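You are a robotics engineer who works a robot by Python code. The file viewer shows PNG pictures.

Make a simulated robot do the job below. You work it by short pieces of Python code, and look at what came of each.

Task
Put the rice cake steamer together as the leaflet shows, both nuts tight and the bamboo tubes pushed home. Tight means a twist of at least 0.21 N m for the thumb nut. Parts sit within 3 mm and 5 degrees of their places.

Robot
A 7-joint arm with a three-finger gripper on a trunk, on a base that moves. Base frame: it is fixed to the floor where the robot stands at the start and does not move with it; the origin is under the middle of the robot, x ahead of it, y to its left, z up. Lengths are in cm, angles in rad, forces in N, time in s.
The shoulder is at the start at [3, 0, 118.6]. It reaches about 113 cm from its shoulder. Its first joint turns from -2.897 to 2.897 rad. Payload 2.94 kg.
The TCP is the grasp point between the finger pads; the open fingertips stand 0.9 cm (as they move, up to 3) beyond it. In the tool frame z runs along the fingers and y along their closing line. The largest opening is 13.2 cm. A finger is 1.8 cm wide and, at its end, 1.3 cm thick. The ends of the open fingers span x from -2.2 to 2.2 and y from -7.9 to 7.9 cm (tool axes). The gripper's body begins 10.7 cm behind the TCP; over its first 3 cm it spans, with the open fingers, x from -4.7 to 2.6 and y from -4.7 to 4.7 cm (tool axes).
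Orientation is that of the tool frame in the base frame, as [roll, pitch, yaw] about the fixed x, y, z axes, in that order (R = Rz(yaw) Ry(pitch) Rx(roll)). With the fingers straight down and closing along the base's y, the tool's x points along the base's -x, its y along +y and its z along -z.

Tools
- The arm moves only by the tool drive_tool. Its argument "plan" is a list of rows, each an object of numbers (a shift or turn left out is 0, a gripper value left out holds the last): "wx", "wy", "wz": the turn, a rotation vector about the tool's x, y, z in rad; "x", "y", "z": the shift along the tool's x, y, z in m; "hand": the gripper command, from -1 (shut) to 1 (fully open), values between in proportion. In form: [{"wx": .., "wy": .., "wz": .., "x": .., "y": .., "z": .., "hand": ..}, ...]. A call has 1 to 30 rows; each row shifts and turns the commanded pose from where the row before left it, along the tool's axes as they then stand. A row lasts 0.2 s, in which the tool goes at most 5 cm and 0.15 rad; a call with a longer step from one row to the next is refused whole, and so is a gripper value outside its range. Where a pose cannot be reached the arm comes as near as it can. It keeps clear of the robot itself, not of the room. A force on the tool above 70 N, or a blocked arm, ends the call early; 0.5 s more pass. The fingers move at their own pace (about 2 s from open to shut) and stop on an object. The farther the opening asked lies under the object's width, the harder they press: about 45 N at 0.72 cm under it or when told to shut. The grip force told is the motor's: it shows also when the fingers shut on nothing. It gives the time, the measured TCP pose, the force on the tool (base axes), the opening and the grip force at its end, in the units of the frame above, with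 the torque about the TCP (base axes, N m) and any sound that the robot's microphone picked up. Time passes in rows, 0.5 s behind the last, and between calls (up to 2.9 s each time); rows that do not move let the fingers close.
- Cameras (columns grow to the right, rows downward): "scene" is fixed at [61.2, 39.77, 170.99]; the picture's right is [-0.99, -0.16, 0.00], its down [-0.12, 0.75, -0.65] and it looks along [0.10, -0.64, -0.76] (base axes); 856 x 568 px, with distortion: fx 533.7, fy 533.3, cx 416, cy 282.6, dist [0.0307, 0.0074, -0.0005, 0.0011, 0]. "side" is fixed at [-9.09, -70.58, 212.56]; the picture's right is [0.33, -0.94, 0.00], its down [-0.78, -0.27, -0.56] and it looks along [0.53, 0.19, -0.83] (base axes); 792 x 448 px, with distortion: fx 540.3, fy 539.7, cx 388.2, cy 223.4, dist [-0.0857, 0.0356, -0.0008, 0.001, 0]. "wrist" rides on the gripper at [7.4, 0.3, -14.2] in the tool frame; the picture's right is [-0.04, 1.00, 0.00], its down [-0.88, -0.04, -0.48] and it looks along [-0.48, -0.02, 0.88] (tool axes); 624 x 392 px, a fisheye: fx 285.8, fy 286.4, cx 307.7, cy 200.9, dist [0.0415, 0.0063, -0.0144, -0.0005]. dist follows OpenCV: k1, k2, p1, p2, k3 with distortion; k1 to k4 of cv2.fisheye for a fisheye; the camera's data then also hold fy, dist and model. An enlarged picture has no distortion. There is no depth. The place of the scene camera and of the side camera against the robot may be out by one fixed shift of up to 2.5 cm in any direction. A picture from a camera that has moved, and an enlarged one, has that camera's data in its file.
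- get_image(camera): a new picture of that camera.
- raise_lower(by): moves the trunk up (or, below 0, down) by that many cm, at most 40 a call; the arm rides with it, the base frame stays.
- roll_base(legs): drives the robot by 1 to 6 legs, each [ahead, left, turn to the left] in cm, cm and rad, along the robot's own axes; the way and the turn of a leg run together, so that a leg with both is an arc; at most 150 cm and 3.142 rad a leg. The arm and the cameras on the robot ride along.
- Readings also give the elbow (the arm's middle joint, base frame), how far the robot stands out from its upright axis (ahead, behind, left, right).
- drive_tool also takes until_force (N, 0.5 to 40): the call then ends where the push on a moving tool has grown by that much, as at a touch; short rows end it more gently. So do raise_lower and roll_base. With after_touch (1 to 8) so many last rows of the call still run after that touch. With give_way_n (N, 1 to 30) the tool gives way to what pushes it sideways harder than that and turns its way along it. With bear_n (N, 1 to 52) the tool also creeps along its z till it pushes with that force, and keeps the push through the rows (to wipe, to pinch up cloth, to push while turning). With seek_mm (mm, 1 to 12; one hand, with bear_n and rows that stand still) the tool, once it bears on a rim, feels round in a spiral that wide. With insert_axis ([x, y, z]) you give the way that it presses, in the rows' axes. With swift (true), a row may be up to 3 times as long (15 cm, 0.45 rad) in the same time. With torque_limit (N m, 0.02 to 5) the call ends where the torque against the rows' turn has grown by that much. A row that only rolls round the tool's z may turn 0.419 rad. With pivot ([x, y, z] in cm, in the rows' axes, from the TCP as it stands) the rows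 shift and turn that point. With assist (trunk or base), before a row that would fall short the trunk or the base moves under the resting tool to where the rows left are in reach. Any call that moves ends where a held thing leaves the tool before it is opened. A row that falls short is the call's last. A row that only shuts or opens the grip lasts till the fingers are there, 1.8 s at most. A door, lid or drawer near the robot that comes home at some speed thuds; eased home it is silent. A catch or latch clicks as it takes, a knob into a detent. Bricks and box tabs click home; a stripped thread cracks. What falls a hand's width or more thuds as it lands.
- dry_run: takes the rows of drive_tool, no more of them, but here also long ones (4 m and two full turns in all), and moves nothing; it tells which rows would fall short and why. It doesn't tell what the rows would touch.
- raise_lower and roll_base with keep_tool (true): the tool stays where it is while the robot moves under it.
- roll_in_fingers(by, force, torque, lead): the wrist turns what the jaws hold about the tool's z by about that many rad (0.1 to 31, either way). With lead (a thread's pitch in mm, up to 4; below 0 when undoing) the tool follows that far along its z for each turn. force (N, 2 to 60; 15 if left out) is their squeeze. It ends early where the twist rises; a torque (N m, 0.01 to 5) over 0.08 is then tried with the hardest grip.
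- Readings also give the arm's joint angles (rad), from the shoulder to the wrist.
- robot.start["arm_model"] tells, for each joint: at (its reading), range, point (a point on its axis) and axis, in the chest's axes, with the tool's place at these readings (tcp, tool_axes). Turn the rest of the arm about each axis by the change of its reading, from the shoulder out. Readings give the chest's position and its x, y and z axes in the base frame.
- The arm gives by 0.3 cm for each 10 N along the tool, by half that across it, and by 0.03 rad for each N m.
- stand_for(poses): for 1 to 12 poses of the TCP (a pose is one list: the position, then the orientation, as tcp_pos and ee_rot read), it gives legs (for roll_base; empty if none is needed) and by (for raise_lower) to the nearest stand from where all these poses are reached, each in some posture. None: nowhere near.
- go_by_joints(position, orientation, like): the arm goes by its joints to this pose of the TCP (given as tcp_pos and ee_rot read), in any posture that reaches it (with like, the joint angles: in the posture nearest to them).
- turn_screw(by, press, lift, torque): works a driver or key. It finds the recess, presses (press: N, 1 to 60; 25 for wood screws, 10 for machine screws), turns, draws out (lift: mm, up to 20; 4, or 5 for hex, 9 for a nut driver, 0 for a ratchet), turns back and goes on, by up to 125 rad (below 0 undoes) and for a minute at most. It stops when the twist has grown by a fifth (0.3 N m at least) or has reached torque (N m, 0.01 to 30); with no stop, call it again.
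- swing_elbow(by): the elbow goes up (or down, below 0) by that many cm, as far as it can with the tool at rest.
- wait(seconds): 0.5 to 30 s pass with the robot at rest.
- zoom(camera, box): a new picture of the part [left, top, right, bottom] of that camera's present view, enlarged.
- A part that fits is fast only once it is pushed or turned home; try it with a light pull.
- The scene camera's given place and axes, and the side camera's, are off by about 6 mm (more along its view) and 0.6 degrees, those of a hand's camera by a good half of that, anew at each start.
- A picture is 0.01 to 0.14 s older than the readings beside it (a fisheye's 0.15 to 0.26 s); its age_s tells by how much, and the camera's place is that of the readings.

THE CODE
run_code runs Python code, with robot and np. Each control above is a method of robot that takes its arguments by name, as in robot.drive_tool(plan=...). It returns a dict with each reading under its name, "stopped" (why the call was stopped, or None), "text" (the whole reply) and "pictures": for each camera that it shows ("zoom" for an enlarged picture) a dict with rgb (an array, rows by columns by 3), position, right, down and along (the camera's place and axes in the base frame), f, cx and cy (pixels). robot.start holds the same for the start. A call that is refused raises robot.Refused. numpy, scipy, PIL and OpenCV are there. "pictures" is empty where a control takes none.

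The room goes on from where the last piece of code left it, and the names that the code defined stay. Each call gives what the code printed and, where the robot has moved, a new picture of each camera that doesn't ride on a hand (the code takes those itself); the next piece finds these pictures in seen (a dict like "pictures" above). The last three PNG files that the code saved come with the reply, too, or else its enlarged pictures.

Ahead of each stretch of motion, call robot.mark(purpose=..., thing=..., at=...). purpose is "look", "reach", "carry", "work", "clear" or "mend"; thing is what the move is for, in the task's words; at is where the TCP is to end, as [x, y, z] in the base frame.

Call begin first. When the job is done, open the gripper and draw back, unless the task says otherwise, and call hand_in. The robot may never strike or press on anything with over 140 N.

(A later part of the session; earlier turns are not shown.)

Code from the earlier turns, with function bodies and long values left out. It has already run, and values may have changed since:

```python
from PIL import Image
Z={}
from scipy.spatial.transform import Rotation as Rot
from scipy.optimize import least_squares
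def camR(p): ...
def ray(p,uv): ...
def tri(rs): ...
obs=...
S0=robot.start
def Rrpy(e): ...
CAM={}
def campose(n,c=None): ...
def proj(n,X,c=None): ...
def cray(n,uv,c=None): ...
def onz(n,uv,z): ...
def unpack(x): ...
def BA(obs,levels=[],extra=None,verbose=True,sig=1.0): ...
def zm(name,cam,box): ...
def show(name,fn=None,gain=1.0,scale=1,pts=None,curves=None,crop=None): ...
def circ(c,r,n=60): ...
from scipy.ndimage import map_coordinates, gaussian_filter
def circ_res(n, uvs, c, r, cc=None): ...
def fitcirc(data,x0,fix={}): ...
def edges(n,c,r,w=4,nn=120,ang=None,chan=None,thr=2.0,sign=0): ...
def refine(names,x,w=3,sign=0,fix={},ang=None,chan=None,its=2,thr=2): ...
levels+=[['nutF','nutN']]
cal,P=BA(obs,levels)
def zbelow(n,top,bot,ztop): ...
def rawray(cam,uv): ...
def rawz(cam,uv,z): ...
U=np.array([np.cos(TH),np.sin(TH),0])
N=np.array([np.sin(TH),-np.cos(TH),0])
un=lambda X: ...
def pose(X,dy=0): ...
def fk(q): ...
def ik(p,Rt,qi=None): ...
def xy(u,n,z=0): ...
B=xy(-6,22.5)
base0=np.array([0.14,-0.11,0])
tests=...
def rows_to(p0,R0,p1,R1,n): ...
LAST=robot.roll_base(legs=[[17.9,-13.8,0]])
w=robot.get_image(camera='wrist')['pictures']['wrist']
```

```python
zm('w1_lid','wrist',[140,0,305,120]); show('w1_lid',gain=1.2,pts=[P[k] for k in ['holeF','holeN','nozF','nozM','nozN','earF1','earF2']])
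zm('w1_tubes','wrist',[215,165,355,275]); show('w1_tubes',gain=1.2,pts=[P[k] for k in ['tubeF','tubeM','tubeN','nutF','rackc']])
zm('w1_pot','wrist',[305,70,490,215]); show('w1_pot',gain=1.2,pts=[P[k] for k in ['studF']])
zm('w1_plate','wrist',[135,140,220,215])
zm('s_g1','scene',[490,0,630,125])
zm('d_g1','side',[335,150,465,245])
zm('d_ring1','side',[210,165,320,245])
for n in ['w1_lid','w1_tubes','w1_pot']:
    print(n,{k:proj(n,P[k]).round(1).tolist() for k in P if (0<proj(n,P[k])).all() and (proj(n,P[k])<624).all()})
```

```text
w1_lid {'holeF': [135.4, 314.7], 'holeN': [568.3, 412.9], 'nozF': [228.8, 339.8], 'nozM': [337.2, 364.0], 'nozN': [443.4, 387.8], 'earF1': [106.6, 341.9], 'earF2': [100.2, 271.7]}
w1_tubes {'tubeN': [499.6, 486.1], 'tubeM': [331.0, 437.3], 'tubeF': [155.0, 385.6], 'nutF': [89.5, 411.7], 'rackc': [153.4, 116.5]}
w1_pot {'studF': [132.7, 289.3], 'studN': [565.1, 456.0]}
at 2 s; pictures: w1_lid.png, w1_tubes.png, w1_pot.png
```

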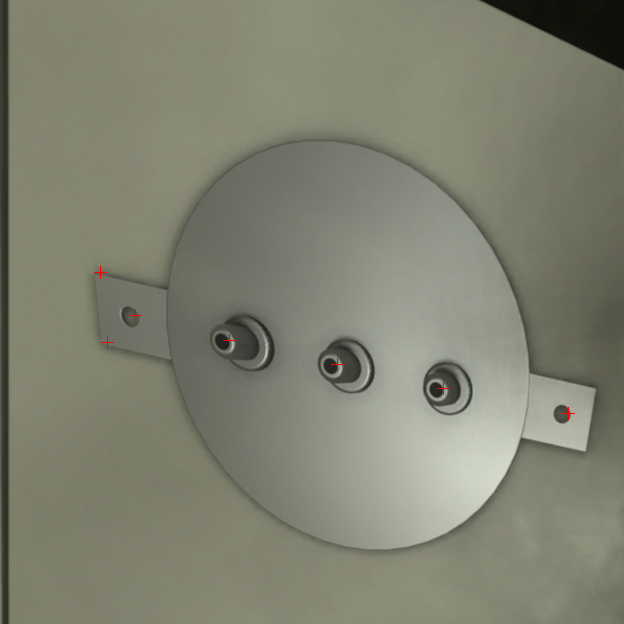

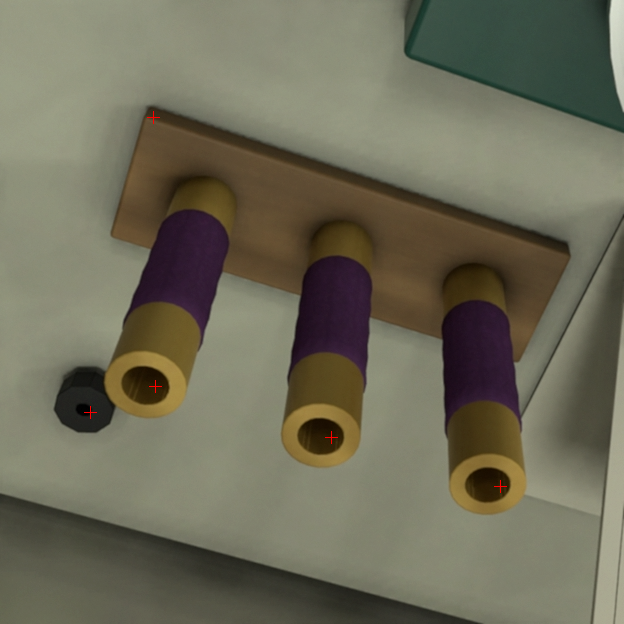

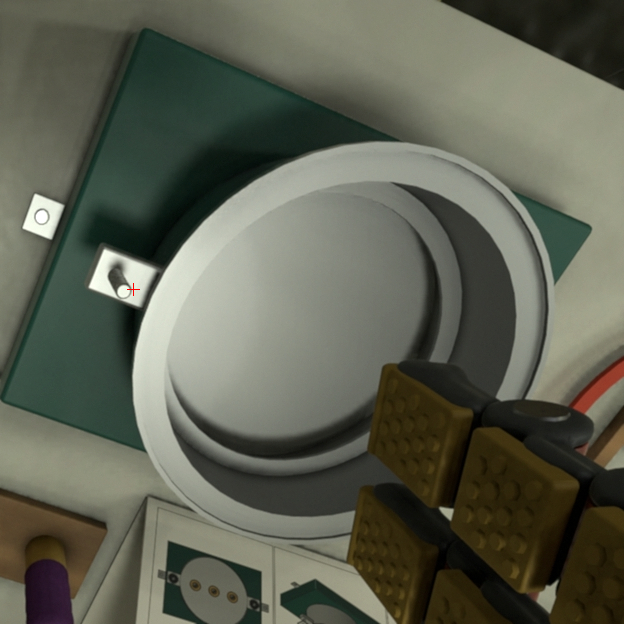

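```python
def gimg(n,chan=None,s=0.8):
    im=Z[n]['rgb'].astype(float); return gaussian_filter(im.mean(2) if chan is None else im@np.array(chan,float),s)
def locate(n,X,r,sign=1,w=10,guess=None,chan=None,ang=None):
    # 2D shift that puts a level circle of radius r about X on the picture's edges; sign=+1: brighter outside
    g=gimg(n,chan); gy,gx=np.gradient(g); X=np.array(X,float)
    t=np.linspace(0,2*np.pi,48,endpoint=False) if ang is None else np.radians(ang)
    pt=lambda rr,tt: proj(n,np.stack([X[0]+rr*np.cos(tt),X[1]+rr*np.sin(tt),X[2]+0*tt],1))
    C=pt(r,t); T=pt(r,t+1e-3)-C; Nn=np.stack([T[:,1],-T[:,0]],1); Nn/=np.linalg.norm(Nn,axis=1)[:,None]; Nn*=np.sign(((pt(r*1.01,t)-C)*Nn).sum(1))[:,None]
    c=proj(n,X); d0=np.zeros(2) if guess is None else np.array(guess)-c
    def sc(d):
        q=C+d; v=map_coordinates(gx,[q[:,1],q[:,0]],order=1)*Nn[:,0]+map_coordinates(gy,[q[:,1],q[:,0]],order=1)*Nn[:,1]
        v=np.abs(v) if sign==0 else v*sign
        return np.mean(np.sign(v)*np.sqrt(np.abs(v)))
    best=d0
    for ww,st in ((w,1.0),(1,.25),(.25,.05)):
        G=[best+np.array([a,b]) for a in np.arange(-ww,ww+1e-6,st) for b in np.arange(-ww,ww+1e-6,st)]
        S=[sc(d) for d in G]; best=G[int(np.argmax(S))]
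    return c+best,max(S)
POSE={}   # pose key -> small correction of the read pose
def pkey(n): return tuple(np.round(CAM[n][1][0],2))
cal['pose']={}
def truepose(key,p,R,c):
    d=c['pose'].get(key)
    if d is None: return p,R
    return p+d[:3],Rot.from_rotvec(d[3:]).as_matrix()@R
_RC={}
def campose(n,c=None):
    c=c or cal; p=Z[n]; kind=CAM[n][0]
    if n not in _RC or _RC[n][0] is not p: _RC[n]=(p,camR(p))
    R=_RC[n][1]; o=np.array(p['position'],float); d=c[kind]
    o=o+R@d[:3]+(c['shift'] if kind!='wrist' else 0); R=R@Rot.from_rotvec(d[3:]).as_matrix()
    if kind=='wrist' and pkey(n) in c['pose']:
        e=c['pose'][pkey(n)]; E=Rot.from_rotvec(e[3:]).as_matrix(); t=CAM[n][1][0]
        o=t+E@(o-t)+e[:3]; R=E@R
    return o,R
K0=pkey('w_lid')
def BA(obs,levels=[],extra=None,verbose=True,tobs={},sig=0.6):
    keys=list(obs); X0=[P[k] if k in P else tri([cray(n,uv) for n,uv in obs[k]])[0] for k in keys]
    pk=sorted({pkey(n) for k in keys for n,uv in obs[k] if CAM[n][0]=='wrist'}|{pkey(n) for k in tobs for n,uv in tobs[k]})
    tk=list(tobs); T0=[]
    for k in tk:
        rs=[]
        for n,uv in tobs[k]:
            o,d=cray(n,uv); p,R=CAM[n][1]; rs.append((R.T@(o-p),R.T@d))
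        T0.append(tri(rs)[0])
    x0=np.concatenate([cal['shift'],cal['scene'],cal['side'],cal['wrist']]+X0+T0+[cal['pose'].get(k,np.zeros(6)) for k in pk])
    nP=3*len(keys); nT=3*len(tk)
    def up(x):
        c=unpack(x); c['pose']=dict(zip(pk,x[21+nP+nT:].reshape(-1,6)))
        return c,dict(zip(keys,x[21:21+nP].reshape(-1,3))),dict(zip(tk,x[21+nP:21+nP+nT].reshape(-1,3)))
    byn={}
    for k in keys:
        for n,uv in obs[k]: byn.setdefault(n,[]).append((k,uv))
    def tres(c,T,k):
        out=[]
        for n,uv in tobs[k]:
            p,R=truepose(pkey(n),*CAM[n][1],c); out.append(proj(n,p+R@T[k],c)-uv)
        return np.array(out)
    def res(x):
        c,Q,T=up(x); r=[]
        for n,L in byn.items(): r.append(((proj(n,np.array([Q[k] for k,_ in L]),c)-np.array([u for _,u in L]))/sig).ravel())
        for k in tk: r.append(tres(c,T,k).ravel()/sig)
        for L in levels:
            zs=np.array([Q[k][2] for k in L]); r.append((zs-zs.mean())/0.02)
        if extra: r.append(np.array(extra(Q,c,T)))
        r.append(c['shift']/1.3)
        for k,s in (('scene',1),('side',1),('wrist',0.55)): r.append(c[k]/(s*np.array([.35,.35,.6,.006,.006,.006])))
        for k in pk: r.append(c['pose'][k]/(np.array([.5,.5,.05,.002,.002,.005]) if k==K0 else np.array([.04,.04,.04,.002,.002,.002])))
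        return np.concatenate(r)
    s=least_squares(res,x0,loss='soft_l1',f_scale=2.0,x_scale='jac'); c,Q,T=up(s.x)
    sd=np.sqrt(np.diag(np.linalg.inv(s.jac.T@s.jac)))
    print('wrist',c['wrist'],sd[15:21],'shift',c['shift'])
    for k in pk: print(np.array(k),c['pose'][k][:3],c['pose'][k][3:]*1000)
    for i,k in enumerate(keys):
        e=np.array([np.linalg.norm(proj(n,Q[k],c)-uv) for n,uv in obs[k]])
        if verbose: print(k,Q[k],sd[21+3*i:24+3*i].round(2),e.round(1))
    for k in tk: print(k,T[k],np.linalg.norm(tres(c,T,k),axis=1).round(1))
    return c,Q,T
RAD={'hole':0.5,'noz':0.38,'tube':0.9,'nut':0.45}
def rad(k):
    for a in RAD:
        if k.startswith(a): return RAD[a]
def addobs(k,n,guess=None,w=8,uv=None):
    if uv is None: uv,s=locate(n,P[k],rad(k),1,w,guess)
    else: s=0
    obs[k]=[o for o in obs[k] if o[0]!=n]+[(n,tuple(uv))]; return np.round(uv,1).tolist(),round(s,1)
for k in list(obs):
    if k.startswith(('noz','tube')):
        for n,uv in list(obs[k]): 
            r=addobs(k,n,uv,2); print(k,n,np.round(np.array(r[0])-uv,1),r[1],end='; ')
print()
for k,g in (('nozF',(222,341)),('nozM',(330,365)),('nozN',(436,389))): print(addobs(k,'w1_lid',g,2))
for k,g in (('tubeF',(145,385)),('tubeM',(321,436)),('tubeN',(488,484))): print(addobs(k,'w1_tubes',g,2))
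print(addobs('nutF','w1_tubes',(84,410),2))
addobs('holeF','w1_lid',uv=(128.5,316.5)); addobs('holeN','w1_lid',uv=(561.5,414)); addobs('studF','w1_pot',uv=(124,291.5))
del obs['rackc']; del obs['earF1']; del obs['earF2']; levels[0]=['holeF','holeN']
cal,P,T=BA(obs,levels)
print(np.linalg.norm(P['studF']-P['studN']),np.linalg.norm(P['holeF']-P['holeN']),np.linalg.norm(P['tubeF']-P['tubeN']),np.linalg.norm(P['nozF']-P['nozN']))
show('s_g1',gain=1.7); show('d_g1',gain=1.5); show('w1_plate',gain=1.3)
```

```text
nozF s_lid [-0.2 -0.2] 3.6; nozF d_lid [0.2 1. ] 7.6; nozF w_lid [0.3 0. ] 4.2; nozM s_lid [-0.3 -0.2] 3.7; nozM d_lid [0.  0.2] 7.7; nozM w_lid [0.5 0.5] 4.5; nozN s_lid [-0.2 -0.8] 3.8; nozN d_lid [0.2 0. ] 7.7; nozN w_lid [0.6 0.6] 4.9; nozN s_rimF [-1. -1.] 3.7; tubeN s_tubes [-0.2  0.1] 4.6; tubeN d_tubes [0.4 0. ] 5.5; tubeN w_tubes [-1.3  0. ] 4.3; tubeN s_nutF [-0.3 -0.9] 4.0; tubeM s_tubes [0.  0.1] 4.6; tubeM d_tubes [ 0.2 -0.4] 5.6; tubeM w_tubes [-0.4  0.2] 4.4; tubeM s_nutF [0.1 0.2] 4.1; tubeF s_tubes [-0.6  0.2] 4.6; tubeF d_tubes [0.3 0.8] 5.6; tubeF w_tubes [-1.   0.2] 4.4; tubeF d_nutF [-0.3 -0.1] 4.8; 
([222.0, 341.3], np.float64(4.5))
([330.2, 365.8], np.float64(5.1))
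([435.9, 389.6], np.float64(5.6))
([145.0, 385.0], np.float64(4.5))
([320.3, 436.0], np.float64(4.5))
([487.2, 484.6], np.float64(4.4))
([83.4, 409.3], np.float64(2.7))
wrist [-0.015 -0.002 -0.073  0.001 -0.002 -0.   ] [0.191 0.191 0.325 0.002 0.002 0.002] shift [ 0.739  0.688 -1.006]
[ 33.76 -36.7  118.43] [ 0.212 -0.391 -0.034] [-0.211  2.991  0.212]
[ 52.07 -50.26 118.43] [-0.002  0.002  0.022] [-0.32  -2.066 -0.145]
holeF [ 40.46  -78.797  78.859] [0.28 0.25 0.4 ] [0.3 0.1 0.4 0.5]
holeN [ 46.415 -54.382  78.868] [0.26 0.21 0.39] [0.2 0.5 0.9 0.4 0.3]
nozF [ 42.078 -72.209  82.521] [0.27 0.24 0.38] [0.2 0.1 0.3 0.2]
nozM [ 43.45  -66.589  82.521] [0.26 0.23 0.38] [0.2 0.1 0.2 0. ]
nozN [ 44.823 -60.972  82.522] [0.26 0.22 0.38] [0.1 0.1 0.2 0.1 0.1]
studF [ 53.311 -44.862  94.436] [0.25 0.21 0.35] [0.6 0.6 0.7 0.3 0.4]
studN [ 62.89  -21.642  94.421] [0.27 0.24 0.35] [0.7 1.2 1.  0.2]
tubeN [ 76.644 -48.468  94.827] [0.29 0.22 0.36] [0.2 0.3 0.1 0.1 0.1]
tubeM [ 73.981 -54.918  94.827] [0.28 0.22 0.36] [0.3 0.3 0.1 0.1 0.2]
tubeF [ 71.314 -61.372  94.827] [0.28 0.22 0.36] [0.3 0.3 0.2 0.1 0.2]
nutF [ 83.037 -69.186  80.333] [0.32 0.25 0.41] [0.2 0.3 0.3]
knob [ 69.028 -80.308  81.598] [0.3  0.27 0.4 ] [0.5 0.8]
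nutN [100.27    4.087  80.336] [0.39 0.34 0.41] [0.  0.1 0.1]
25.1181411482253 25.13080182125282 13.961902275125832 11.568170637757946
at 2 s; pictures: s_g1.png, d_g1.png, w1_plate.png
```

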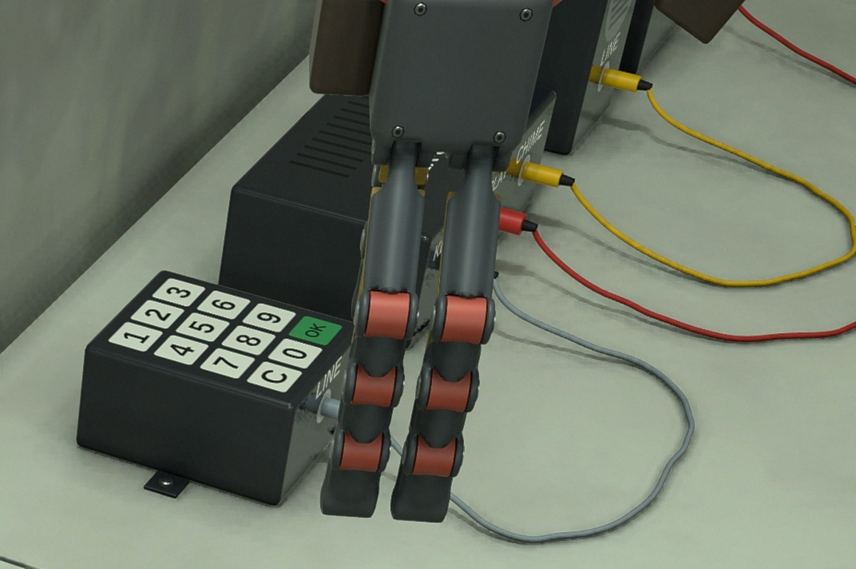

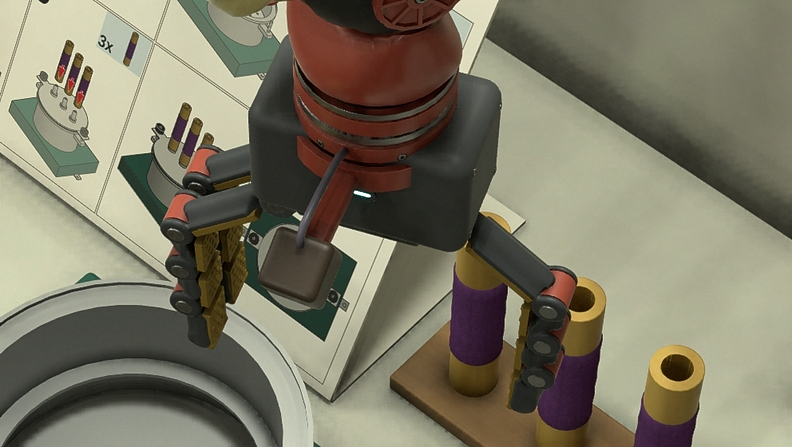

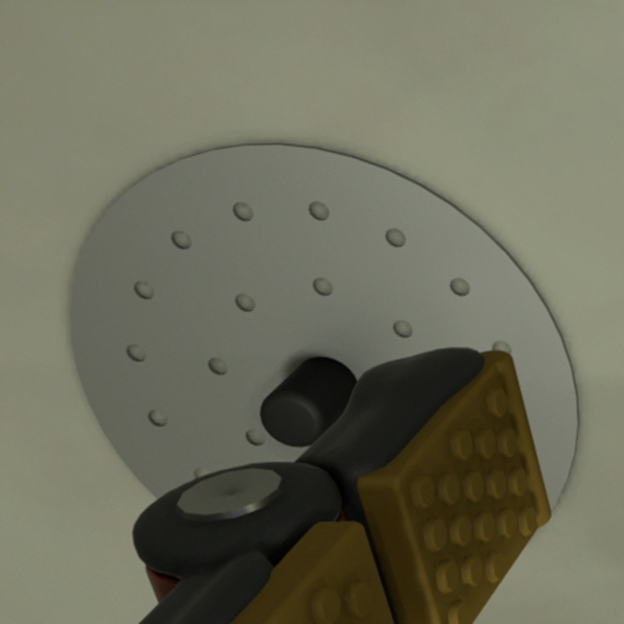

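```python
from scipy.spatial.transform import Slerp
def Ryaw(a): return Rrpy([np.pi,0,np.pi+a])
def hand(w): return float(np.clip(2*w/13.2-1,-1,1))
def cur(): return np.array(LAST['tcp_pos'],float),Rrpy(LAST['ee_rot'])
def curve(W,blend=5):
    W=[np.array(w,float) for w in W]; out=[W[0]]
    for i in range(1,len(W)-1):
        a,b,c=W[i-1],W[i],W[i+1]; bl=blend[i-1] if np.ndim(blend) else blend
        la,lc=np.linalg.norm(b-a),np.linalg.norm(c-b)
        p=b+(a-b)/la*min(bl,la*(0.5 if i>1 else 0.95)); q=b+(c-b)/lc*min(bl,lc*(0.5 if i<len(W)-2 else 0.95))
        for t in np.linspace(0,1,20): out.append((1-t)**2*p+2*t*(1-t)*b+t*t*q)
    out.append(W[-1]); out=np.array(out); s=np.r_[0,np.cumsum(np.linalg.norm(np.diff(out,axis=0),axis=1))]
    return out,s
def mkplan(W,R1=None,w=None,v=4.0,acc=1.0,blend=5,rot=(0,1),wat=0.0,start=None,nmin=1):
    p0,R0=start or cur(); R1=R0 if R1 is None else R1
    C,s=curve([p0]+list(W),blend); L=s[-1]; wv=Rot.from_matrix(R0.T@R1).as_rotvec()
    for n in range(nmin,31):
        st=np.minimum(v,acc*(np.minimum(np.arange(n),np.arange(n)[::-1])+0.6))
        if st.sum()<L and n<30: continue
        ss=np.cumsum(st)/st.sum()*L
        f=np.clip((ss/L-rot[0])/(rot[1]-rot[0]),0,1); f=0.5*f+0.5*f*f*(3-2*f)
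        if np.max(np.diff(np.r_[0,f]))*np.linalg.norm(wv)<0.145: break
    rows=[]; p,R=p0,R0; PP=[]
    for si,fi in zip(ss,f):
        pn=np.array([np.interp(si,s,C[:,j]) for j in range(3)]); Rn=R0@Rot.from_rotvec(wv*fi).as_matrix()
        d=R.T@(pn-p)/100; dw=Rot.from_matrix(R.T@Rn).as_rotvec()
        row=dict(x=d[0],y=d[1],z=d[2],wx=dw[0],wy=dw[1],wz=dw[2]); row={k:float(a) for k,a in row.items()}
        if w is not None and si/L>=wat: row['hand']=hand(w)
        rows.append(row); p,R=pn,Rn; PP.append(pn)
    mkplan.last=np.array(PP)
    return rows
def rep(r):
    keys=['clock','tcp_pos','ee_rot','contact_force','wrist_torque','grip_width','gripper_force','stopped']
    print({k:r.get(k) for k in keys})
    ex=[l for l in r['text'].split('\n') if not l.startswith(tuple(keys)+('elbow','trunk','robot x','stands','chest'))]
    print(' | '.join(ex))
def drive(rows,**k):
    global LAST
    LAST=robot.drive_tool(plan=rows,**k); rep(LAST); return LAST
def wview(fn='w'):
    w=robot.get_image(camera='wrist')['pictures']['wrist']; Image.fromarray(w['rgb']).resize((1248,784),Image.LANCZOS).save(fn+'.png')
ud=P['studN']-P['studF']; TH=np.arctan2(ud[1],ud[0]); yaw=TH-np.pi/2
tgt=np.array([69.0,-80.3,91.0])
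rows=mkplan([[67.5,-77.6,101],tgt],Ryaw(yaw),w=4.6,blend=10,rot=(0,0.85))
print(len(rows),mkplan.last.round(1).tolist())
robot.mark(purpose='reach',thing='perforated plate',at=[69.0,-80.3,82.0])
drive(rows); wview()
```

```text
16 [[52.3, -50.7, 118.2], [52.9, -51.8, 117.4], [54.0, -53.7, 116.3], [55.4, -56.2, 114.6], [57.0, -59.0, 112.8], [58.6, -61.9, 111.0], [60.2, -64.7, 109.2], [61.8, -67.6, 107.4], [63.4, -70.4, 105.6], [64.9, -73.1, 103.5], [66.3, -75.5, 101.0], [67.4, -77.5, 98.1], [68.2, -78.9, 95.2], [68.7, -79.7, 92.9], [68.9, -80.2, 91.5], [69.0, -80.3, 91.0]]
{'clock': 6.6, 'tcp_pos': [68.76, -79.92, 91.15], 'ee_rot': [-3.139, -0.004, 2.748], 'contact_force': [-0.8, 0.4, 0.4], 'wrist_torque': [0.02, 0.0, 0.0], 'grip_width': 4.61, 'gripper_force': 0.1, 'stopped': None}
joint angles: [0.951, 1.07, 0.175, 0.773, -0.003, 1.121, -0.55] | joints allow a turn about the tool's z of: [3.491, -2.443]
at 7 s; pictures: scene, side, w.png
```

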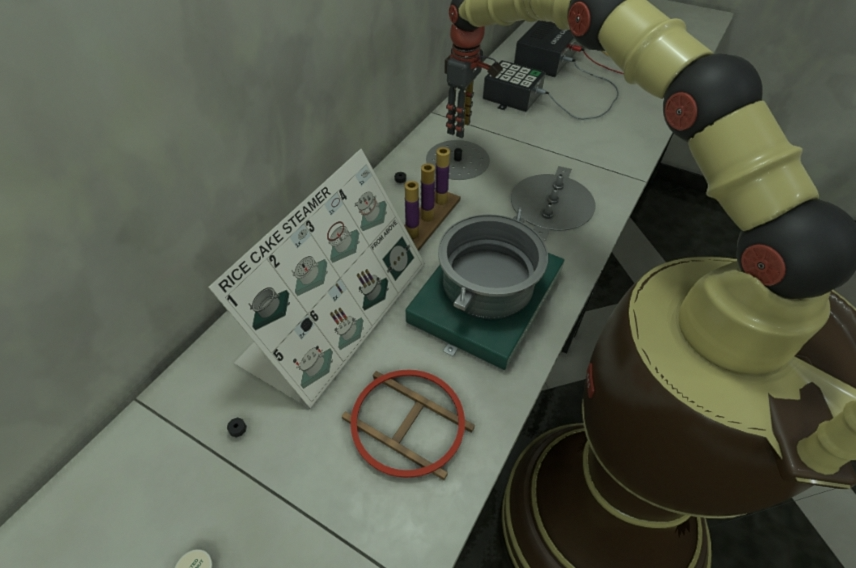

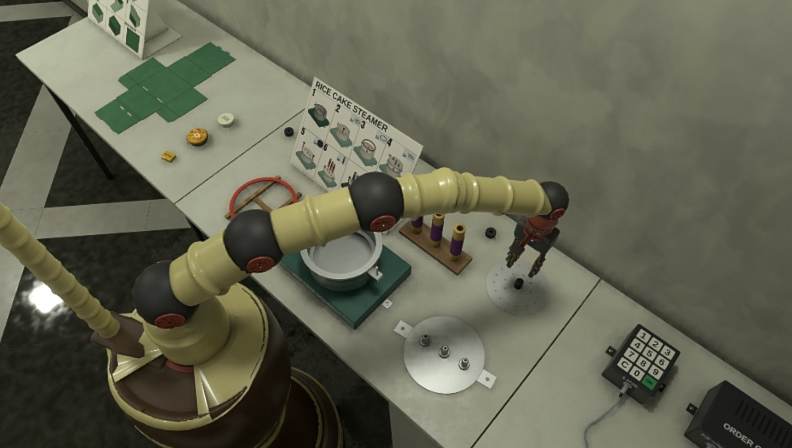

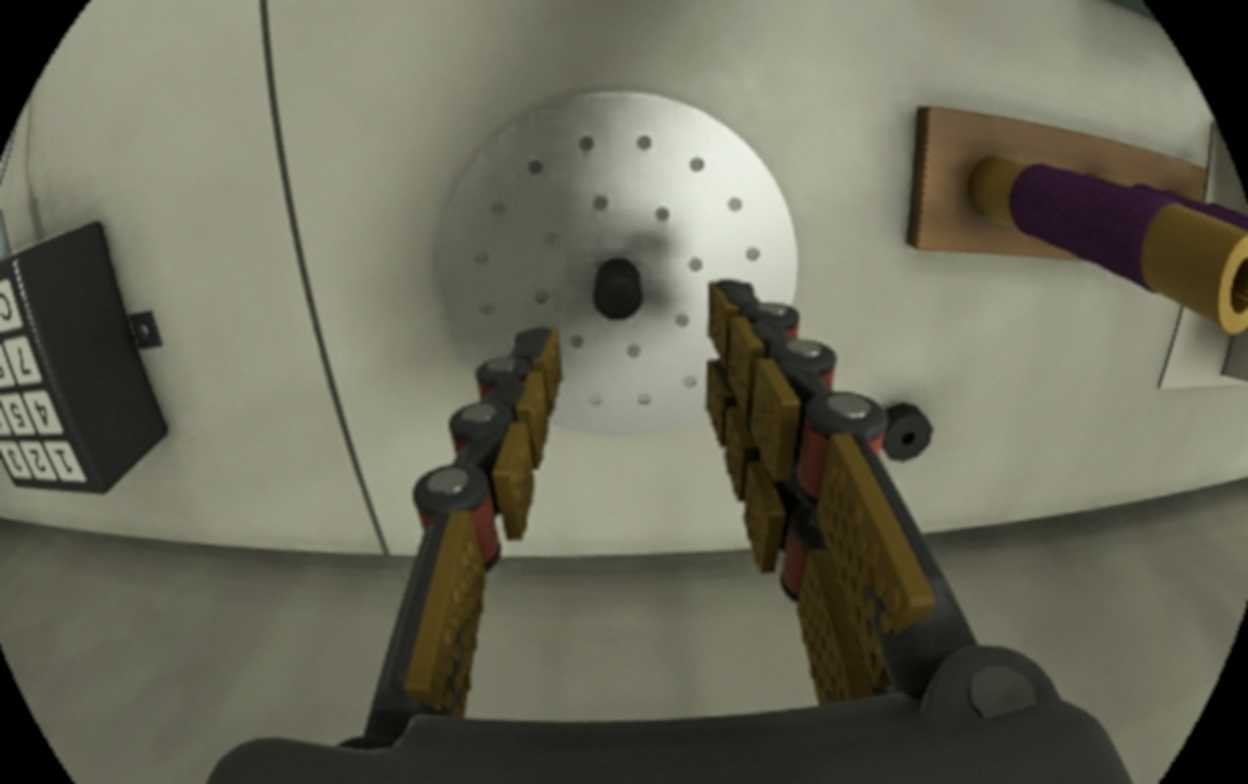

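```python
r=robot.get_image(camera='wrist'); print(r.keys(), r['text'])
p=r['pictures']['wrist']; print({a:b for a,b in p.items() if a!='rgb'})
def toolfromcam(p):
    Rc=camR(p); R=Rc@RCT.T; return np.array(p['position'])-R@TCT, R
pw=S0['pictures']['wrist']; R0_=Rrpy(S0['ee_rot']); RCT=R0_.T@camR(pw); TCT=R0_.T@(pw['position']-np.array(S0['tcp_pos'])); print(TCT,RCT)
for n in ['w1_lid']:
    R_=CAM[n][1][1]; print(R_.T@(Z[n]['position']-CAM[n][1][0]), R_.T@camR(Z[n]))
a,b=toolfromcam(p); print(a,Rot.from_matrix(b).as_euler('xyz'))
zm('w2_plate','wrist',[210,35,410,235]); show('w2_plate',gain=1.2,pts=[P['knob']])
zm('s_g2','scene',[385,45,535,185]); show('s_g2',gain=1.7)
zm('d_g2','side',[460,215,600,320]); show('d_g2',gain=1.5)
zm('w2_nut','wrist',[420,185,485,250])
```

```text
dict_keys(['stopped', 'text', 'taken', 'pictures']) taken
{'position': array([ 62.31, -76.84, 105.41]), 'right': array([ 0.424,  0.906, -0.004]), 'down': array([ 0.799, -0.372,  0.473]), 'along': array([ 0.427, -0.203, -0.881]), 'f': 285.8, 'cx': 307.7, 'cy': 200.9, 'fy': 286.4, 'dist': array([ 0.042,  0.006, -0.014, -0.001]), 'model': 'fisheye', 'age_s': 0.214}
[  7.373   0.305 -14.207] [[-0.044 -0.877 -0.478]
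 [ 0.999 -0.038 -0.022]
 [ 0.001 -0.478  0.878]]
[  7.537   0.247 -14.124] [[-0.043 -0.879 -0.475]
 [ 0.999 -0.037 -0.022]
 [ 0.002 -0.475  0.88 ]]
[ 68.908 -79.942  91.158] [-3.139 -0.006  2.748]
at 7 s; pictures: w2_plate.png, s_g2.png, d_g2.png
```

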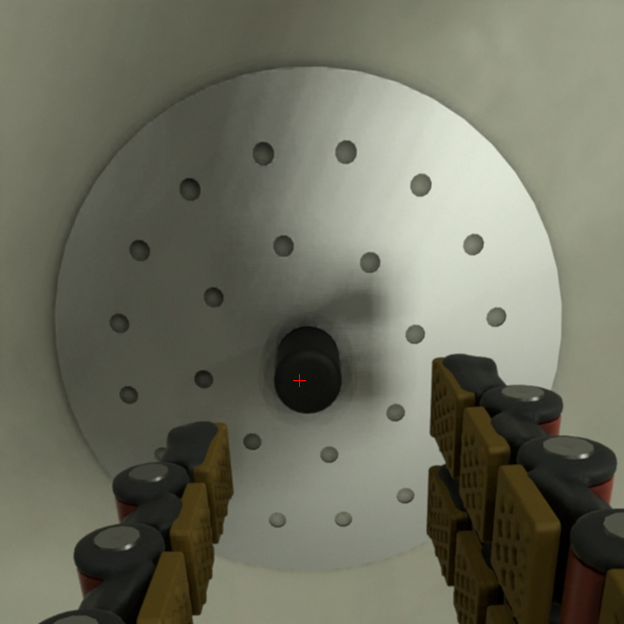

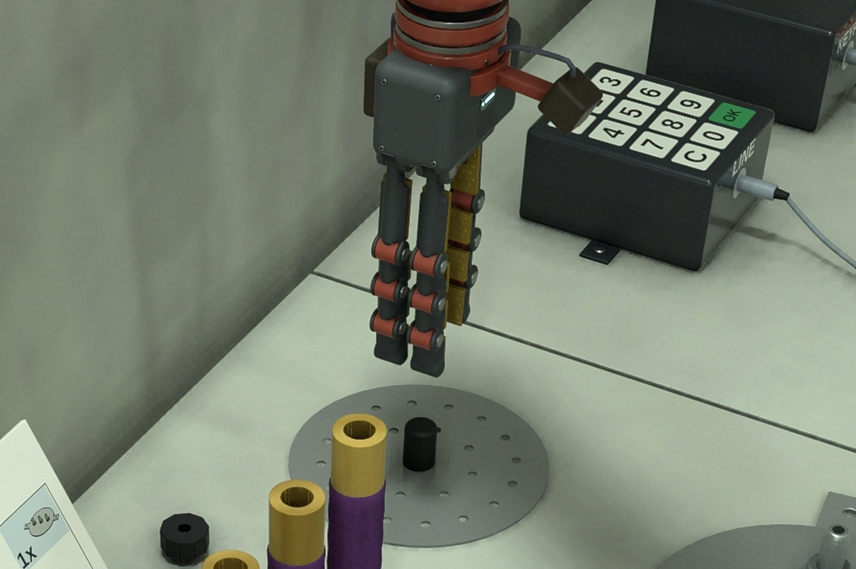

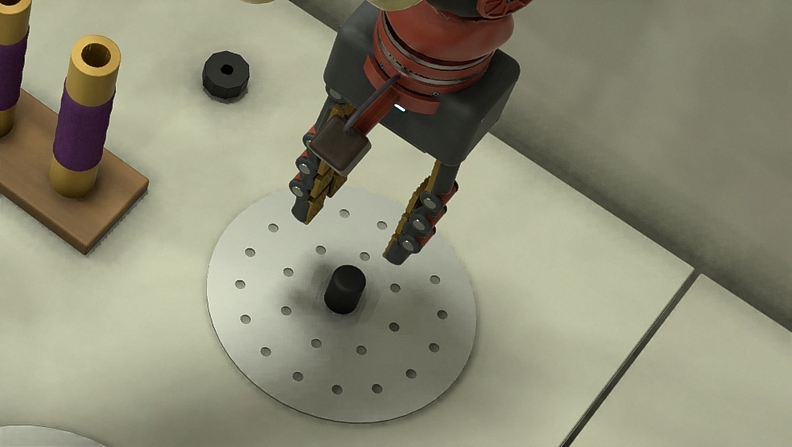

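```python
K0=pkey('w1_lid')
# the read TCP pose and the wrist camera's data carry separate noise: keep one nominal mount
TCT=np.array([7.4,0.3,-14.2])
H=[(263,153),(346,152),(421,184.5),(473.5,244),(496.5,317),(190,189),(139.5,250),(119.5,323),(129,395),(283.5,245.5),(370,262),(415,334),(213.5,297),(204,379),(252,441),(329.5,454),(395.5,412),(277.5,520),(343.5,519)]
RAD['ph']=0.3
for i,u in enumerate(H):
    k='ph%d'%i; P[k]=onz('w2_plate',u,78.7); obs[k]=[('w2_plate',u)]
    for n in ['d_tubes','d_g2','w1_plate','s_g2']:
        if n=='d_g2' and i in (17,18,15,16): continue
        if n=='w1_plate' and i not in (0,1,2,3,5,6,7,8,9,10,12,13): continue
        if n=='s_g2' and i not in (0,1,2,5,6,7,9,10,12): continue
        uv,s=locate(n,P[k],0.3,0,9); obs[k].append((n,tuple(uv)))
    print(k,[(n,np.round(np.array(u)-proj(n,P[k]),1).tolist()) for n,u in obs[k][1:]])
print(addobs('nutF','w2_nut',w=14), proj('w2_nut',P['nutF']))
```

```text
ph0 [('d_tubes', [3.2, 2.4]), ('d_g2', [4.2, 3.6]), ('w1_plate', [-10.2, -4.2]), ('s_g2', [2.6, -2.6])]
ph1 [('d_tubes', [3.2, 2.7]), ('d_g2', [4.5, 3.9]), ('w1_plate', [-9.9, -3.7]), ('s_g2', [2.9, -3.8])]
ph2 [('d_tubes', [3.6, 2.7]), ('d_g2', [4.8, 3.9]), ('w1_plate', [-9.9, -4.0]), ('s_g2', [3.5, -1.1])]
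ph3 [('d_tubes', [3.4, 2.8]), ('d_g2', [4.6, 4.2]), ('w1_plate', [-8.6, 2.9])]
ph4 [('d_tubes', [3.4, 3.1]), ('d_g2', [4.5, 4.7])]
ph5 [('d_tubes', [3.0, 2.2]), ('d_g2', [3.9, 3.6]), ('w1_plate', [-9.8, -3.1]), ('s_g2', [2.4, -2.2])]
ph6 [('d_tubes', [2.9, 2.4]), ('d_g2', [3.6, 3.6]), ('w1_plate', [-8.7, -3.3]), ('s_g2', [2.4, -1.9])]
ph7 [('d_tubes', [2.5, 2.4]), ('d_g2', [3.4, 3.8]), ('w1_plate', [-8.2, -3.8]), ('s_g2', [2.9, -2.1])]
ph8 [('d_tubes', [2.6, 2.8]), ('d_g2', [3.2, 4.1]), ('w1_plate', [-7.9, -4.6])]
ph9 [('d_tubes', [3.1, 2.6]), ('d_g2', [3.9, 3.9]), ('w1_plate', [-9.1, -3.7]), ('s_g2', [2.9, -2.9])]
ph10 [('d_tubes', [3.1, 2.8]), ('d_g2', [4.2, 4.1]), ('w1_plate', [-9.5, -4.0]), ('s_g2', [3.6, -4.0])]
ph11 [('d_tubes', [3.1, 3.0]), ('d_g2', [4.2, 4.2])]
ph12 [('d_tubes', [2.9, 2.6]), ('d_g2', [3.6, 3.8]), ('w1_plate', [-8.3, -4.2]), ('s_g2', [3.0, -1.9])]
ph13 [('d_tubes', [2.8, 2.7]), ('d_g2', [3.6, 4.3]), ('w1_plate', [-9.4, -6.1])]
ph14 [('d_tubes', [2.8, 2.8]), ('d_g2', [3.4, 3.9])]
ph15 [('d_tubes', [2.9, 3.0])]
ph16 [('d_tubes', [3.0, 2.9])]
ph17 [('d_tubes', [2.5, 3.0])]
ph18 [('d_tubes', [2.8, 3.1])]
([282.5, 307.5], np.float64(0.3)) [268.639 308.313]
at 7 s; pictures: none, as the robot has not moved
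```

```python
for i in range(len(H)):
    k='ph%d'%i; obs[k]=[o for o in obs[k] if not(o[0]=='s_g2' or (o[0]=='w1_plate' and i in (3,13)))]
for i in (1,3,6,9,10,12,14,16,17): obs.pop('ph%d'%i)
levels=[['holeF','holeN'],['nozF','nozM','nozN'],['studF','studN'],['tubeN','tubeM','tubeF'],['nutF','nutN'],[k for k in obs if k.startswith('ph')]]
obs['nutF']=[o for o in obs['nutF'] if o[0]!='w2_nut']
obs['knob']+=[('w2_plate',(308,378.5))]
tobs={'sc1':[('s_g0',(379,142)),('s_g1',(420,9)),('s_g2',(386,82))],'sc2':[('s_g0',(471,148)),('s_g1',(526,15)),('s_g2',(437,97))],
'sc3':[('s_g0',(340,237)),('s_g1',(398,132)),('s_g2',(384,147))],'sc4':[('s_g0',(428,244)),('s_g1',(500,137)),('s_g2',(434,163))],
'led':[('d_g1',(362,194)),('d_g2',(400,107.5)),('s_g2',(488,100))]}
import re,inspect
cal['pose']={}
import time; t0=time.time()
PSIG=np.array([.07,.07,.07,.002,.002,.002])
def BA(obs,levels=[],extra=None,verbose=True,tobs={},sig=0.6):
    keys=list(obs); X0=[P[k] if k in P else tri([cray(n,uv) for n,uv in obs[k]])[0] for k in keys]
    pk=sorted({pkey(n) for k in keys for n,uv in obs[k] if CAM[n][0]=='wrist'}|{pkey(n) for k in tobs for n,uv in tobs[k]})
    tk=list(tobs); T0=[]
    for k in tk:
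        rs=[]
        for n,uv in tobs[k]:
            o,d=cray(n,uv); p,R=CAM[n][1]; rs.append((R.T@(o-p),R.T@d))
        T0.append(tri(rs)[0])
    x0=np.concatenate([cal['shift'],cal['scene'],cal['side'],cal['wrist']]+X0+T0+[cal['pose'].get(k,np.zeros(6)) for k in pk])
    nP=3*len(keys); nT=3*len(tk)
    def up(x):
        c=unpack(x); c['pose']=dict(zip(pk,x[21+nP+nT:].reshape(-1,6)))
        return c,dict(zip(keys,x[21:21+nP].reshape(-1,3))),dict(zip(tk,x[21+nP:21+nP+nT].reshape(-1,3)))
    byn={}
    for k in keys:
        for n,uv in obs[k]: byn.setdefault(n,[]).append((k,uv))
    def tres(c,T,k):
        out=[]
        for n,uv in tobs[k]:
            p,R=truepose(pkey(n),*CAM[n][1],c); out.append(proj(n,p+R@T[k],c)-uv)
        return np.array(out)
    def res(x):
        c,Q,T=up(x); r=[]
        for n,L in byn.items(): r.append(((proj(n,np.array([Q[k] for k,_ in L]),c)-np.array([u for _,u in L]))/sig).ravel())
        for k in tk: r.append(tres(c,T,k).ravel()/sig)
        for L in levels:
            zs=np.array([Q[k][2] for k in L]); r.append((zs-zs.mean())/0.02)
        if extra: r.append(np.array(extra(Q,c,T)))
        r.append(c['shift']/1.3)
        for k,s in (('scene',1),('side',1),('wrist',0.55)): r.append(c[k]/(s*np.array([.35,.35,.6,.006,.006,.006])))
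        for k in pk: r.append(c['pose'][k]/(np.array([.5,.5,.1,.003,.003,.005]) if k==K0 else PSIG))
        return np.concatenate(r)
    s=least_squares(res,x0,loss='soft_l1',f_scale=2.0,x_scale='jac',max_nfev=25); c,Q,T=up(s.x)
    sd=np.sqrt(np.diag(np.linalg.inv(s.jac.T@s.jac)))
    print('wrist',c['wrist'][:3],c['wrist'][3:]*1000,sd[15:18],'shift',c['shift'])
    for k in pk: print(np.array(k),c['pose'][k][:3],c['pose'][k][3:]*1000)
    for i,k in enumerate(keys):
        e=np.array([np.linalg.norm(proj(n,Q[k],c)-uv) for n,uv in obs[k]])
        if verbose and (not k.startswith('ph') or k=='ph0'): print(k,Q[k],sd[21+3*i:24+3*i].round(2),e.round(1))
    for k in tk: print(k,T[k],np.linalg.norm(tres(c,T,k),axis=1).round(1))
    return c,Q,T
# put every wrist picture on the read TCP pose with the nominal mount, so both share one pose error
RCT=np.mean([CAM[n][1][1].T@camR(Z[n]) for n in ['w_lid','w1_lid','w2_plate']],0); u_,s_,v_=np.linalg.svd(RCT); RCT=u_@v_
for n in ['w_lid','w1_lid','w2_plate']: R_=CAM[n][1][1]; print(R_.T@(Z[n]['position']-CAM[n][1][0]),1000*Rot.from_matrix(RCT.T@R_.T@camR(Z[n])).as_rotvec())
cal,P,T=BA(obs,levels,tobs=tobs); print(time.time()-t0)
```

```text
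[  7.373   0.305 -14.207] [-2.031 -0.291  0.649]
[  7.537   0.247 -14.124] [ 1.759  0.167 -0.955]
[  7.195   0.334 -14.232] [0.272 0.125 0.306]
wrist [-0.017  0.026  0.001] [ 0.364 -4.406 -2.561] [0.181 0.181 0.306] shift [ 0.411  1.181 -0.871]
[ 33.76 -36.7  118.43] [-0.001  0.002 -0.049] [ 1.055 -0.095  0.434]
[ 52.07 -50.26 118.43] [0.019 0.407 0.036] [-0.617 -1.746 -0.928]
[ 68.76 -79.92  91.15] [-0.    -0.013  0.032] [-1.842  2.293 -0.19 ]
holeF [ 40.561 -78.683  78.725] [0.21 0.18 0.32] [0.5 0.1 0.3 0.8]
holeN [ 46.513 -54.177  78.74 ] [0.22 0.19 0.32] [0.1 0.7 0.9 0.5 0.8]
nozF [ 42.172 -72.057  82.4  ] [0.21 0.18 0.32] [0.3 0.4 0.5 0.2]
nozM [ 43.544 -66.415  82.401] [0.21 0.18 0.32] [0.1 0.3 0.4 0.3]
nozN [ 44.914 -60.778  82.406] [0.22 0.18 0.32] [0.1 0.4 0.1 0.2 0.4]
studF [ 53.366 -44.588  94.391] [0.23 0.2  0.31] [0.6 0.7 0.7 0.4 1.5]
studN [ 62.933 -21.315  94.381] [0.26 0.23 0.31] [0.7 0.8 1.4 0.2]
tubeN [ 76.754 -48.197  94.841] [0.25 0.22 0.31] [0.3 0.7 0.3 0.1 0.7]
tubeM [ 74.092 -54.656  94.844] [0.24 0.21 0.31] [0.3 0.5 0.3 0.1 0.4]
tubeF [ 71.438 -61.125  94.846] [0.24 0.2  0.31] [0.1 0.4 0.4 0.2 0.5]
nutF [ 83.249 -69.003  80.318] [0.25 0.22 0.32] [0.4 1.  0.8]
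knob [ 69.157 -80.187  81.535] [0.23 0.2  0.32] [1.3 0.4 0.6]
nutN [100.436   4.492  80.321] [0.33 0.28 0.32] [0.  0.2 0.2]
ph0 [ 62.733 -78.806  78.643] [0.22 0.19 0.32] [0.3 0.4 0.1 0.4]
sc1 [ -1.396   4.986 -16.493] [0.5 0.7 0.4]
sc2 [  1.963   5.182 -16.568] [0.2 0.3 0.1]
sc3 [ -1.383   4.95  -12.488] [0.4 0.7 0.7]
sc4 [  1.981   5.143 -12.575] [0.6 0.4 0.2]
led [  2.671   0.026 -14.158] [0.9 2.  0.1]
4.579930543899536
at 7 s; pictures: none, as the robot has not moved
```

```python
zm('w2_tip','wrist',[255,125,395,235]); show('w2_tip',gain=1.6)
zm('s_tip2','scene',[420,100,500,153]); show('s_tip2',gain=1.8)
zm('d_tip2','side',[490,240,570,285]); show('d_tip2',gain=1.6)
```

```text
at 7 s; pictures: w2_tip.png, s_tip2.png, d_tip2.png
```

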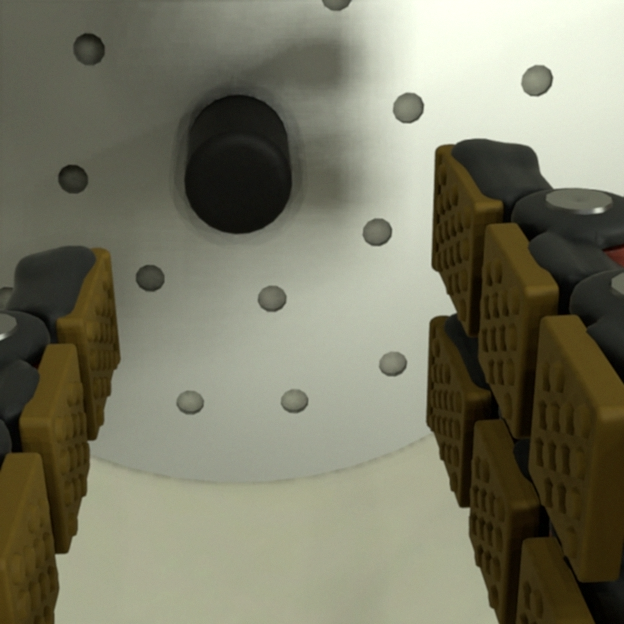

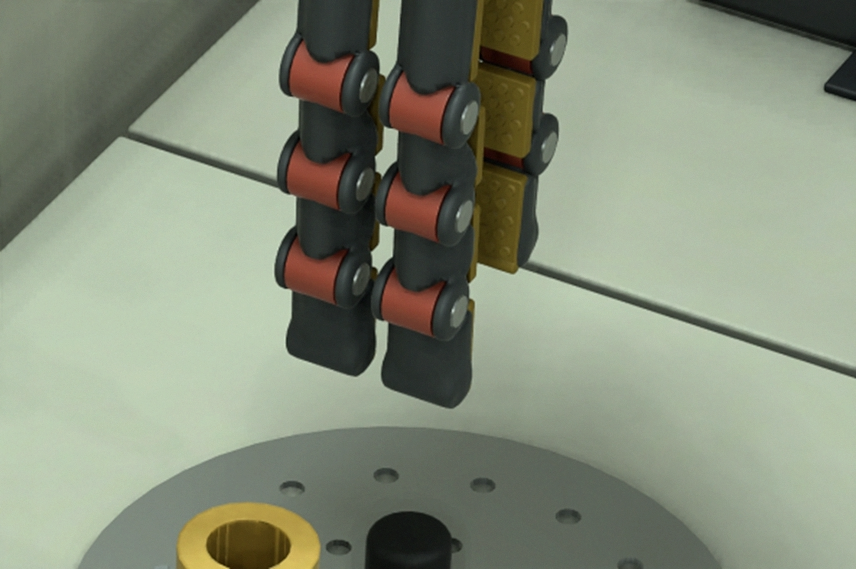

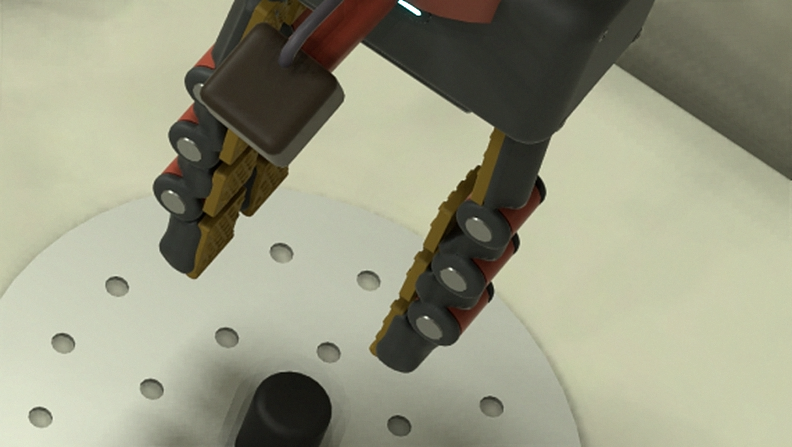

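```python
tobs.update({'capP':[('s_tip2',(459,313)),('d_tip2',(173,201)),('w2_tip',(579,201))],
'capP2':[('s_tip2',(463,216)),('d_tip2',(189,149)),('w2_plate',(573,448))],
'capS':[('s_tip2',(548,148)),('d_tip2',(429,327)),('w2_plate',(149,472))],
'capS2':[('s_tip2',(558,48)),('d_tip2',(452,278)),('w2_plate',(117,538))],
'tipP':[('w2_tip',(436,148)),('d_tip2',(195,279))],
'tipS':[('w2_tip',(108,250)),('s_tip2',(516,273)),('d_tip2',(370,350))]})
def extra(Q,c,T):
    r=[(T['capP'][1]+T['capS'][1])/.04,(T['capP2'][1]+T['capS2'][1])/.04,(T['capP'][2]-T['capS'][2])/.03,(T['capP'][0]-T['capS'][0]-1.3)/.05,
       (T['tipS'][0]-0.87)/.06,(T['tipP'][0]-2.17)/.06,(T['sc1'][0]+T['sc2'][0])/.05,(T['sc3'][0]+T['sc4'][0])/.05,(T['sc1'][1]-T['sc2'][1])/.03,(T['sc3'][1]-T['sc4'][1])/.03,T['led'][1]/.05]
    return r
c1,P1,T1=BA(obs,levels,tobs=tobs,verbose=False)
cal,P,T=BA(obs,levels,tobs=tobs,extra=extra)
print(np.linalg.norm(P['studF']-P['studN']),np.linalg.norm(P['holeF']-P['holeN']))
```

```text
wrist [-0.062  0.005 -0.02 ] [-3.303 -4.732 -2.457] [0.184 0.18  0.305] shift [ 0.574  1.071 -0.611]
[ 33.76 -36.7  118.43] [ 0.012 -0.006 -0.024] [0.89  1.706 0.627]
[ 52.07 -50.26 118.43] [0.01  0.396 0.045] [-0.834 -0.85  -1.89 ]
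[ 68.76 -79.92  91.15] [-0.014 -0.004  0.004] [-3.75  -1.107 -0.219]
sc1 [ -1.519   5.156 -16.789] [0.6 0.7 0.3]
sc2 [  1.834   5.346 -16.861] [0.2 0.4 0.5]
sc3 [ -1.506   5.098 -12.778] [0.4 0.7 0.6]
sc4 [  1.854   5.286 -12.862] [0.6 0.3 0.4]
led [  2.456  -0.067 -14.293] [1.5 2.4 0.5]
capP [ 2.296  4.034 -0.522] [1.2 0.7 0.2]
capP2 [ 2.324  4.144 -3.194] [0.2 2.3 0.9]
capS [ 0.954 -3.135 -0.485] [0.3 0.6 0.6]
capS2 [ 1.007 -3.169 -3.189] [0.3 0.3 0.3]
tipP [2.095 2.79  2.432] [0.4 0.8]
tipS [ 0.821 -1.919  2.355] [1.1 3.4 0.3]
wrist [-0.494  0.082  0.096] [-0.76  -6.434 -1.737] [0.03  0.134 0.245] shift [ 0.848  0.634 -0.723]
[ 33.76 -36.7  118.43] [ 0.003 -0.01   0.005] [2.02  0.903 0.66 ]
[ 52.07 -50.26 118.43] [-0.049  0.37   0.024] [ 0.663 -1.658 -1.64 ]
[ 68.76 -79.92  91.15] [-0.005  0.001 -0.014] [-3.222 -2.188 -0.071]
holeF [ 40.56  -79.145  78.85 ] [0.08 0.07 0.29] [0.1 0.5 0.1 0.4]
holeN [ 46.548 -54.693  78.861] [0.08 0.06 0.29] [0.1 0.8 0.7 0.5 1. ]
nozF [ 42.186 -72.531  82.526] [0.08 0.07 0.29] [0.3 0.5 0.6 0.7]
nozM [ 43.566 -66.902  82.527] [0.08 0.06 0.29] [0.1 0.4 0.5 0.5]
nozN [ 44.947 -61.28   82.531] [0.07 0.06 0.29] [0.  0.6 0.2 0.2 0.4]
studF [ 53.447 -45.158  94.459] [0.07 0.06 0.29] [0.5 1.2 1.1 0.4 0.4]
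studN [ 63.061 -21.903  94.446] [0.09 0.09 0.29] [0.7 0.7 2.1 0.2]
tubeN [ 76.829 -48.806  94.851] [0.08 0.07 0.29] [0.3 0.8 0.5 0.2 2. ]
tubeM [ 74.154 -55.259  94.857] [0.08 0.07 0.29] [0.4 0.7 0.4 0.2 1.9]
tubeF [ 71.476 -61.704  94.866] [0.08 0.06 0.29] [0.4 0.5 0.6 0.4 1.8]
nutF [ 83.234 -69.586  80.318] [0.1  0.08 0.3 ] [0.1 0.4 1. ]
knob [ 69.047 -80.692  81.614] [0.09 0.08 0.3 ] [2.9 0.4 0.9]
nutN [100.563   3.839  80.318] [0.16 0.14 0.3 ] [0.2 0.4 0.5]
ph0 [ 62.674 -79.313  78.734] [0.08 0.07 0.29] [0.3 0.3 0.2 0.2]
sc1 [ -1.685   4.752 -16.693] [0.5 0.6 1.4]
sc2 [  1.69    4.778 -16.706] [0.6 0.4 0.8]
sc3 [ -1.661   4.691 -12.693] [0.5 0.8 1.4]
sc4 [  1.719   4.717 -12.712] [0.8 0.3 0.6]
led [  2.354  -0.463 -14.237] [2.  1.7 0.4]
capP [ 2.229  3.571 -0.464] [1.2 0.8 0.2]
capP2 [ 2.25   3.68  -3.134] [0.3 1.9 1. ]
capS [ 0.91  -3.583 -0.452] [0.5 0.5 0.6]
capS2 [ 0.95  -3.619 -3.14 ] [0.3 0.5 0.3]
tipP [2.06  2.316 2.424] [0.5 1. ]
tipS [ 0.785 -2.375  2.385] [1.3 3.3 0.2]
25.16415671786892 25.173804968510993
at 7 s; pictures: none, as the robot has not moved
```

```python
tobs['tipSo']=[('w_lid',(470,457)),('w1_plate',(512,352)),('s_g0',(255,362))]
tobs['tipPo']=[('w1_pot',(385,364)),('d_g1',(213,348))]
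tobs['capSo']=[('w1_plate',(229,492)),('d_g1',(537,381)),('d_g0',(525,408))]
tobs['capPo']=[('w1_pot',(541,411)),('d_g1',(182,305))]
del tobs['led']
def extra(Q,c,T):
    return [(T['capP'][1]+T['capS'][1])/.04,(T['capP2'][1]+T['capS2'][1])/.04,(T['capP'][2]-T['capS'][2])/.03,(T['capP'][0]-T['capS'][0]-1.3)/.05,
       (T['tipS'][0]-0.85)/.06,(T['tipP'][0]-2.15)/.06,(T['sc1'][0]+T['sc2'][0])/.05,(T['sc3'][0]+T['sc4'][0])/.05,(T['sc1'][1]-T['sc2'][1])/.03,(T['sc3'][1]-T['sc4'][1])/.03]
obs['knob']=obs['knob'][:2]
cal,P,T=BA(obs,levels,tobs=tobs,extra=extra)
```

```text
wrist [-0.546  0.171  0.063] [ 0.305 -4.076 -1.422] [0.029 0.139 0.254] shift [ 0.505  0.454 -0.9  ]
[ 33.76 -36.7  118.43] [ 0.02  -0.017  0.057] [0.536 2.21  0.137]
[ 52.07 -50.26 118.43] [-0.068  0.31   0.011] [-0.519 -1.752 -0.338]
[ 68.76 -79.92  91.15] [-0.02  0.01 -0.06] [-3.382 -5.322  0.644]
holeF [ 40.603 -79.221  78.8  ] [0.09 0.07 0.3 ] [0.5 0.2 0.6 0.7]
holeN [ 46.556 -54.749  78.812] [0.08 0.06 0.3 ] [0.2 0.5 1.2 0.5 1. ]
nozF [ 42.219 -72.608  82.473] [0.08 0.07 0.3 ] [0.2 0.4 0.7 0.4]
nozM [ 43.591 -66.974  82.474] [0.08 0.06 0.3 ] [0.1 0.3 0.3 0.4]
nozN [ 44.961 -61.344  82.48 ] [0.08 0.06 0.3 ] [0.1 0.3 0.2 0.2 0.5]
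studF [ 53.433 -45.189  94.46 ] [0.07 0.06 0.3 ] [0.5 0.2 0.2 0.4 0.9]
studN [ 63.011 -21.928  94.449] [0.09 0.09 0.3 ] [0.7 1.4 1.7 0.2]
tubeN [ 76.83  -48.808  94.863] [0.08 0.07 0.3 ] [0.3 0.6 0.8 0.3 1.6]
tubeM [ 74.164 -55.262  94.866] [0.08 0.07 0.3 ] [0.4 0.5 0.5 0.3 1.4]
tubeF [ 71.472 -61.716  94.865] [0.08 0.06 0.3 ] [0.9 0.3 0.8 0.3 0.7]
nutF [ 83.295 -69.573  80.316] [0.1  0.08 0.31] [0.2 1.  1.1]
knob [ 69.252 -80.712  81.574] [0.1  0.09 0.31] [0.5 0.8]
nutN [100.552   3.891  80.311] [0.16 0.14 0.31] [0.2 0.3 0.4]
ph0 [ 62.731 -79.322  78.749] [0.09 0.07 0.31] [0.5 0.4 0.4 0.3]
sc1 [ -1.677   4.971 -16.838] [0.2 0.6 1.5]
sc2 [  1.689   4.994 -16.846] [0.6 0.4 1.1]
sc3 [ -1.652   4.893 -12.835] [0.3 0.8 1.6]
sc4 [  1.718   4.916 -12.852] [1.1 0.3 0.9]
capP [ 2.169  3.565 -0.492] [0.9 0.6 0.2]
capP2 [ 2.182  3.673 -3.161] [0.5 2.  0.9]
capS [ 0.846 -3.591 -0.48 ] [0.7 0.7 1.5]
capS2 [ 0.879 -3.641 -3.164] [1.  1.5 1. ]
tipP [2.008 2.309 2.389] [0.5 1.1]
tipS [ 0.732 -2.386  2.352] [1.5 2.8 0.3]
tipSo [ 1.057 -6.756  0.343] [14.7  1.4  3.1]
tipPo [ 2.628  6.288 -0.199] [0.5 1.8]
capSo [ 1.199 -8.014 -2.527] [0.2 3.5 2.6]
capPo [ 2.653  7.591 -2.78 ] [0.1 0.3]
at 7 s; pictures: none, as the robot has not moved
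```

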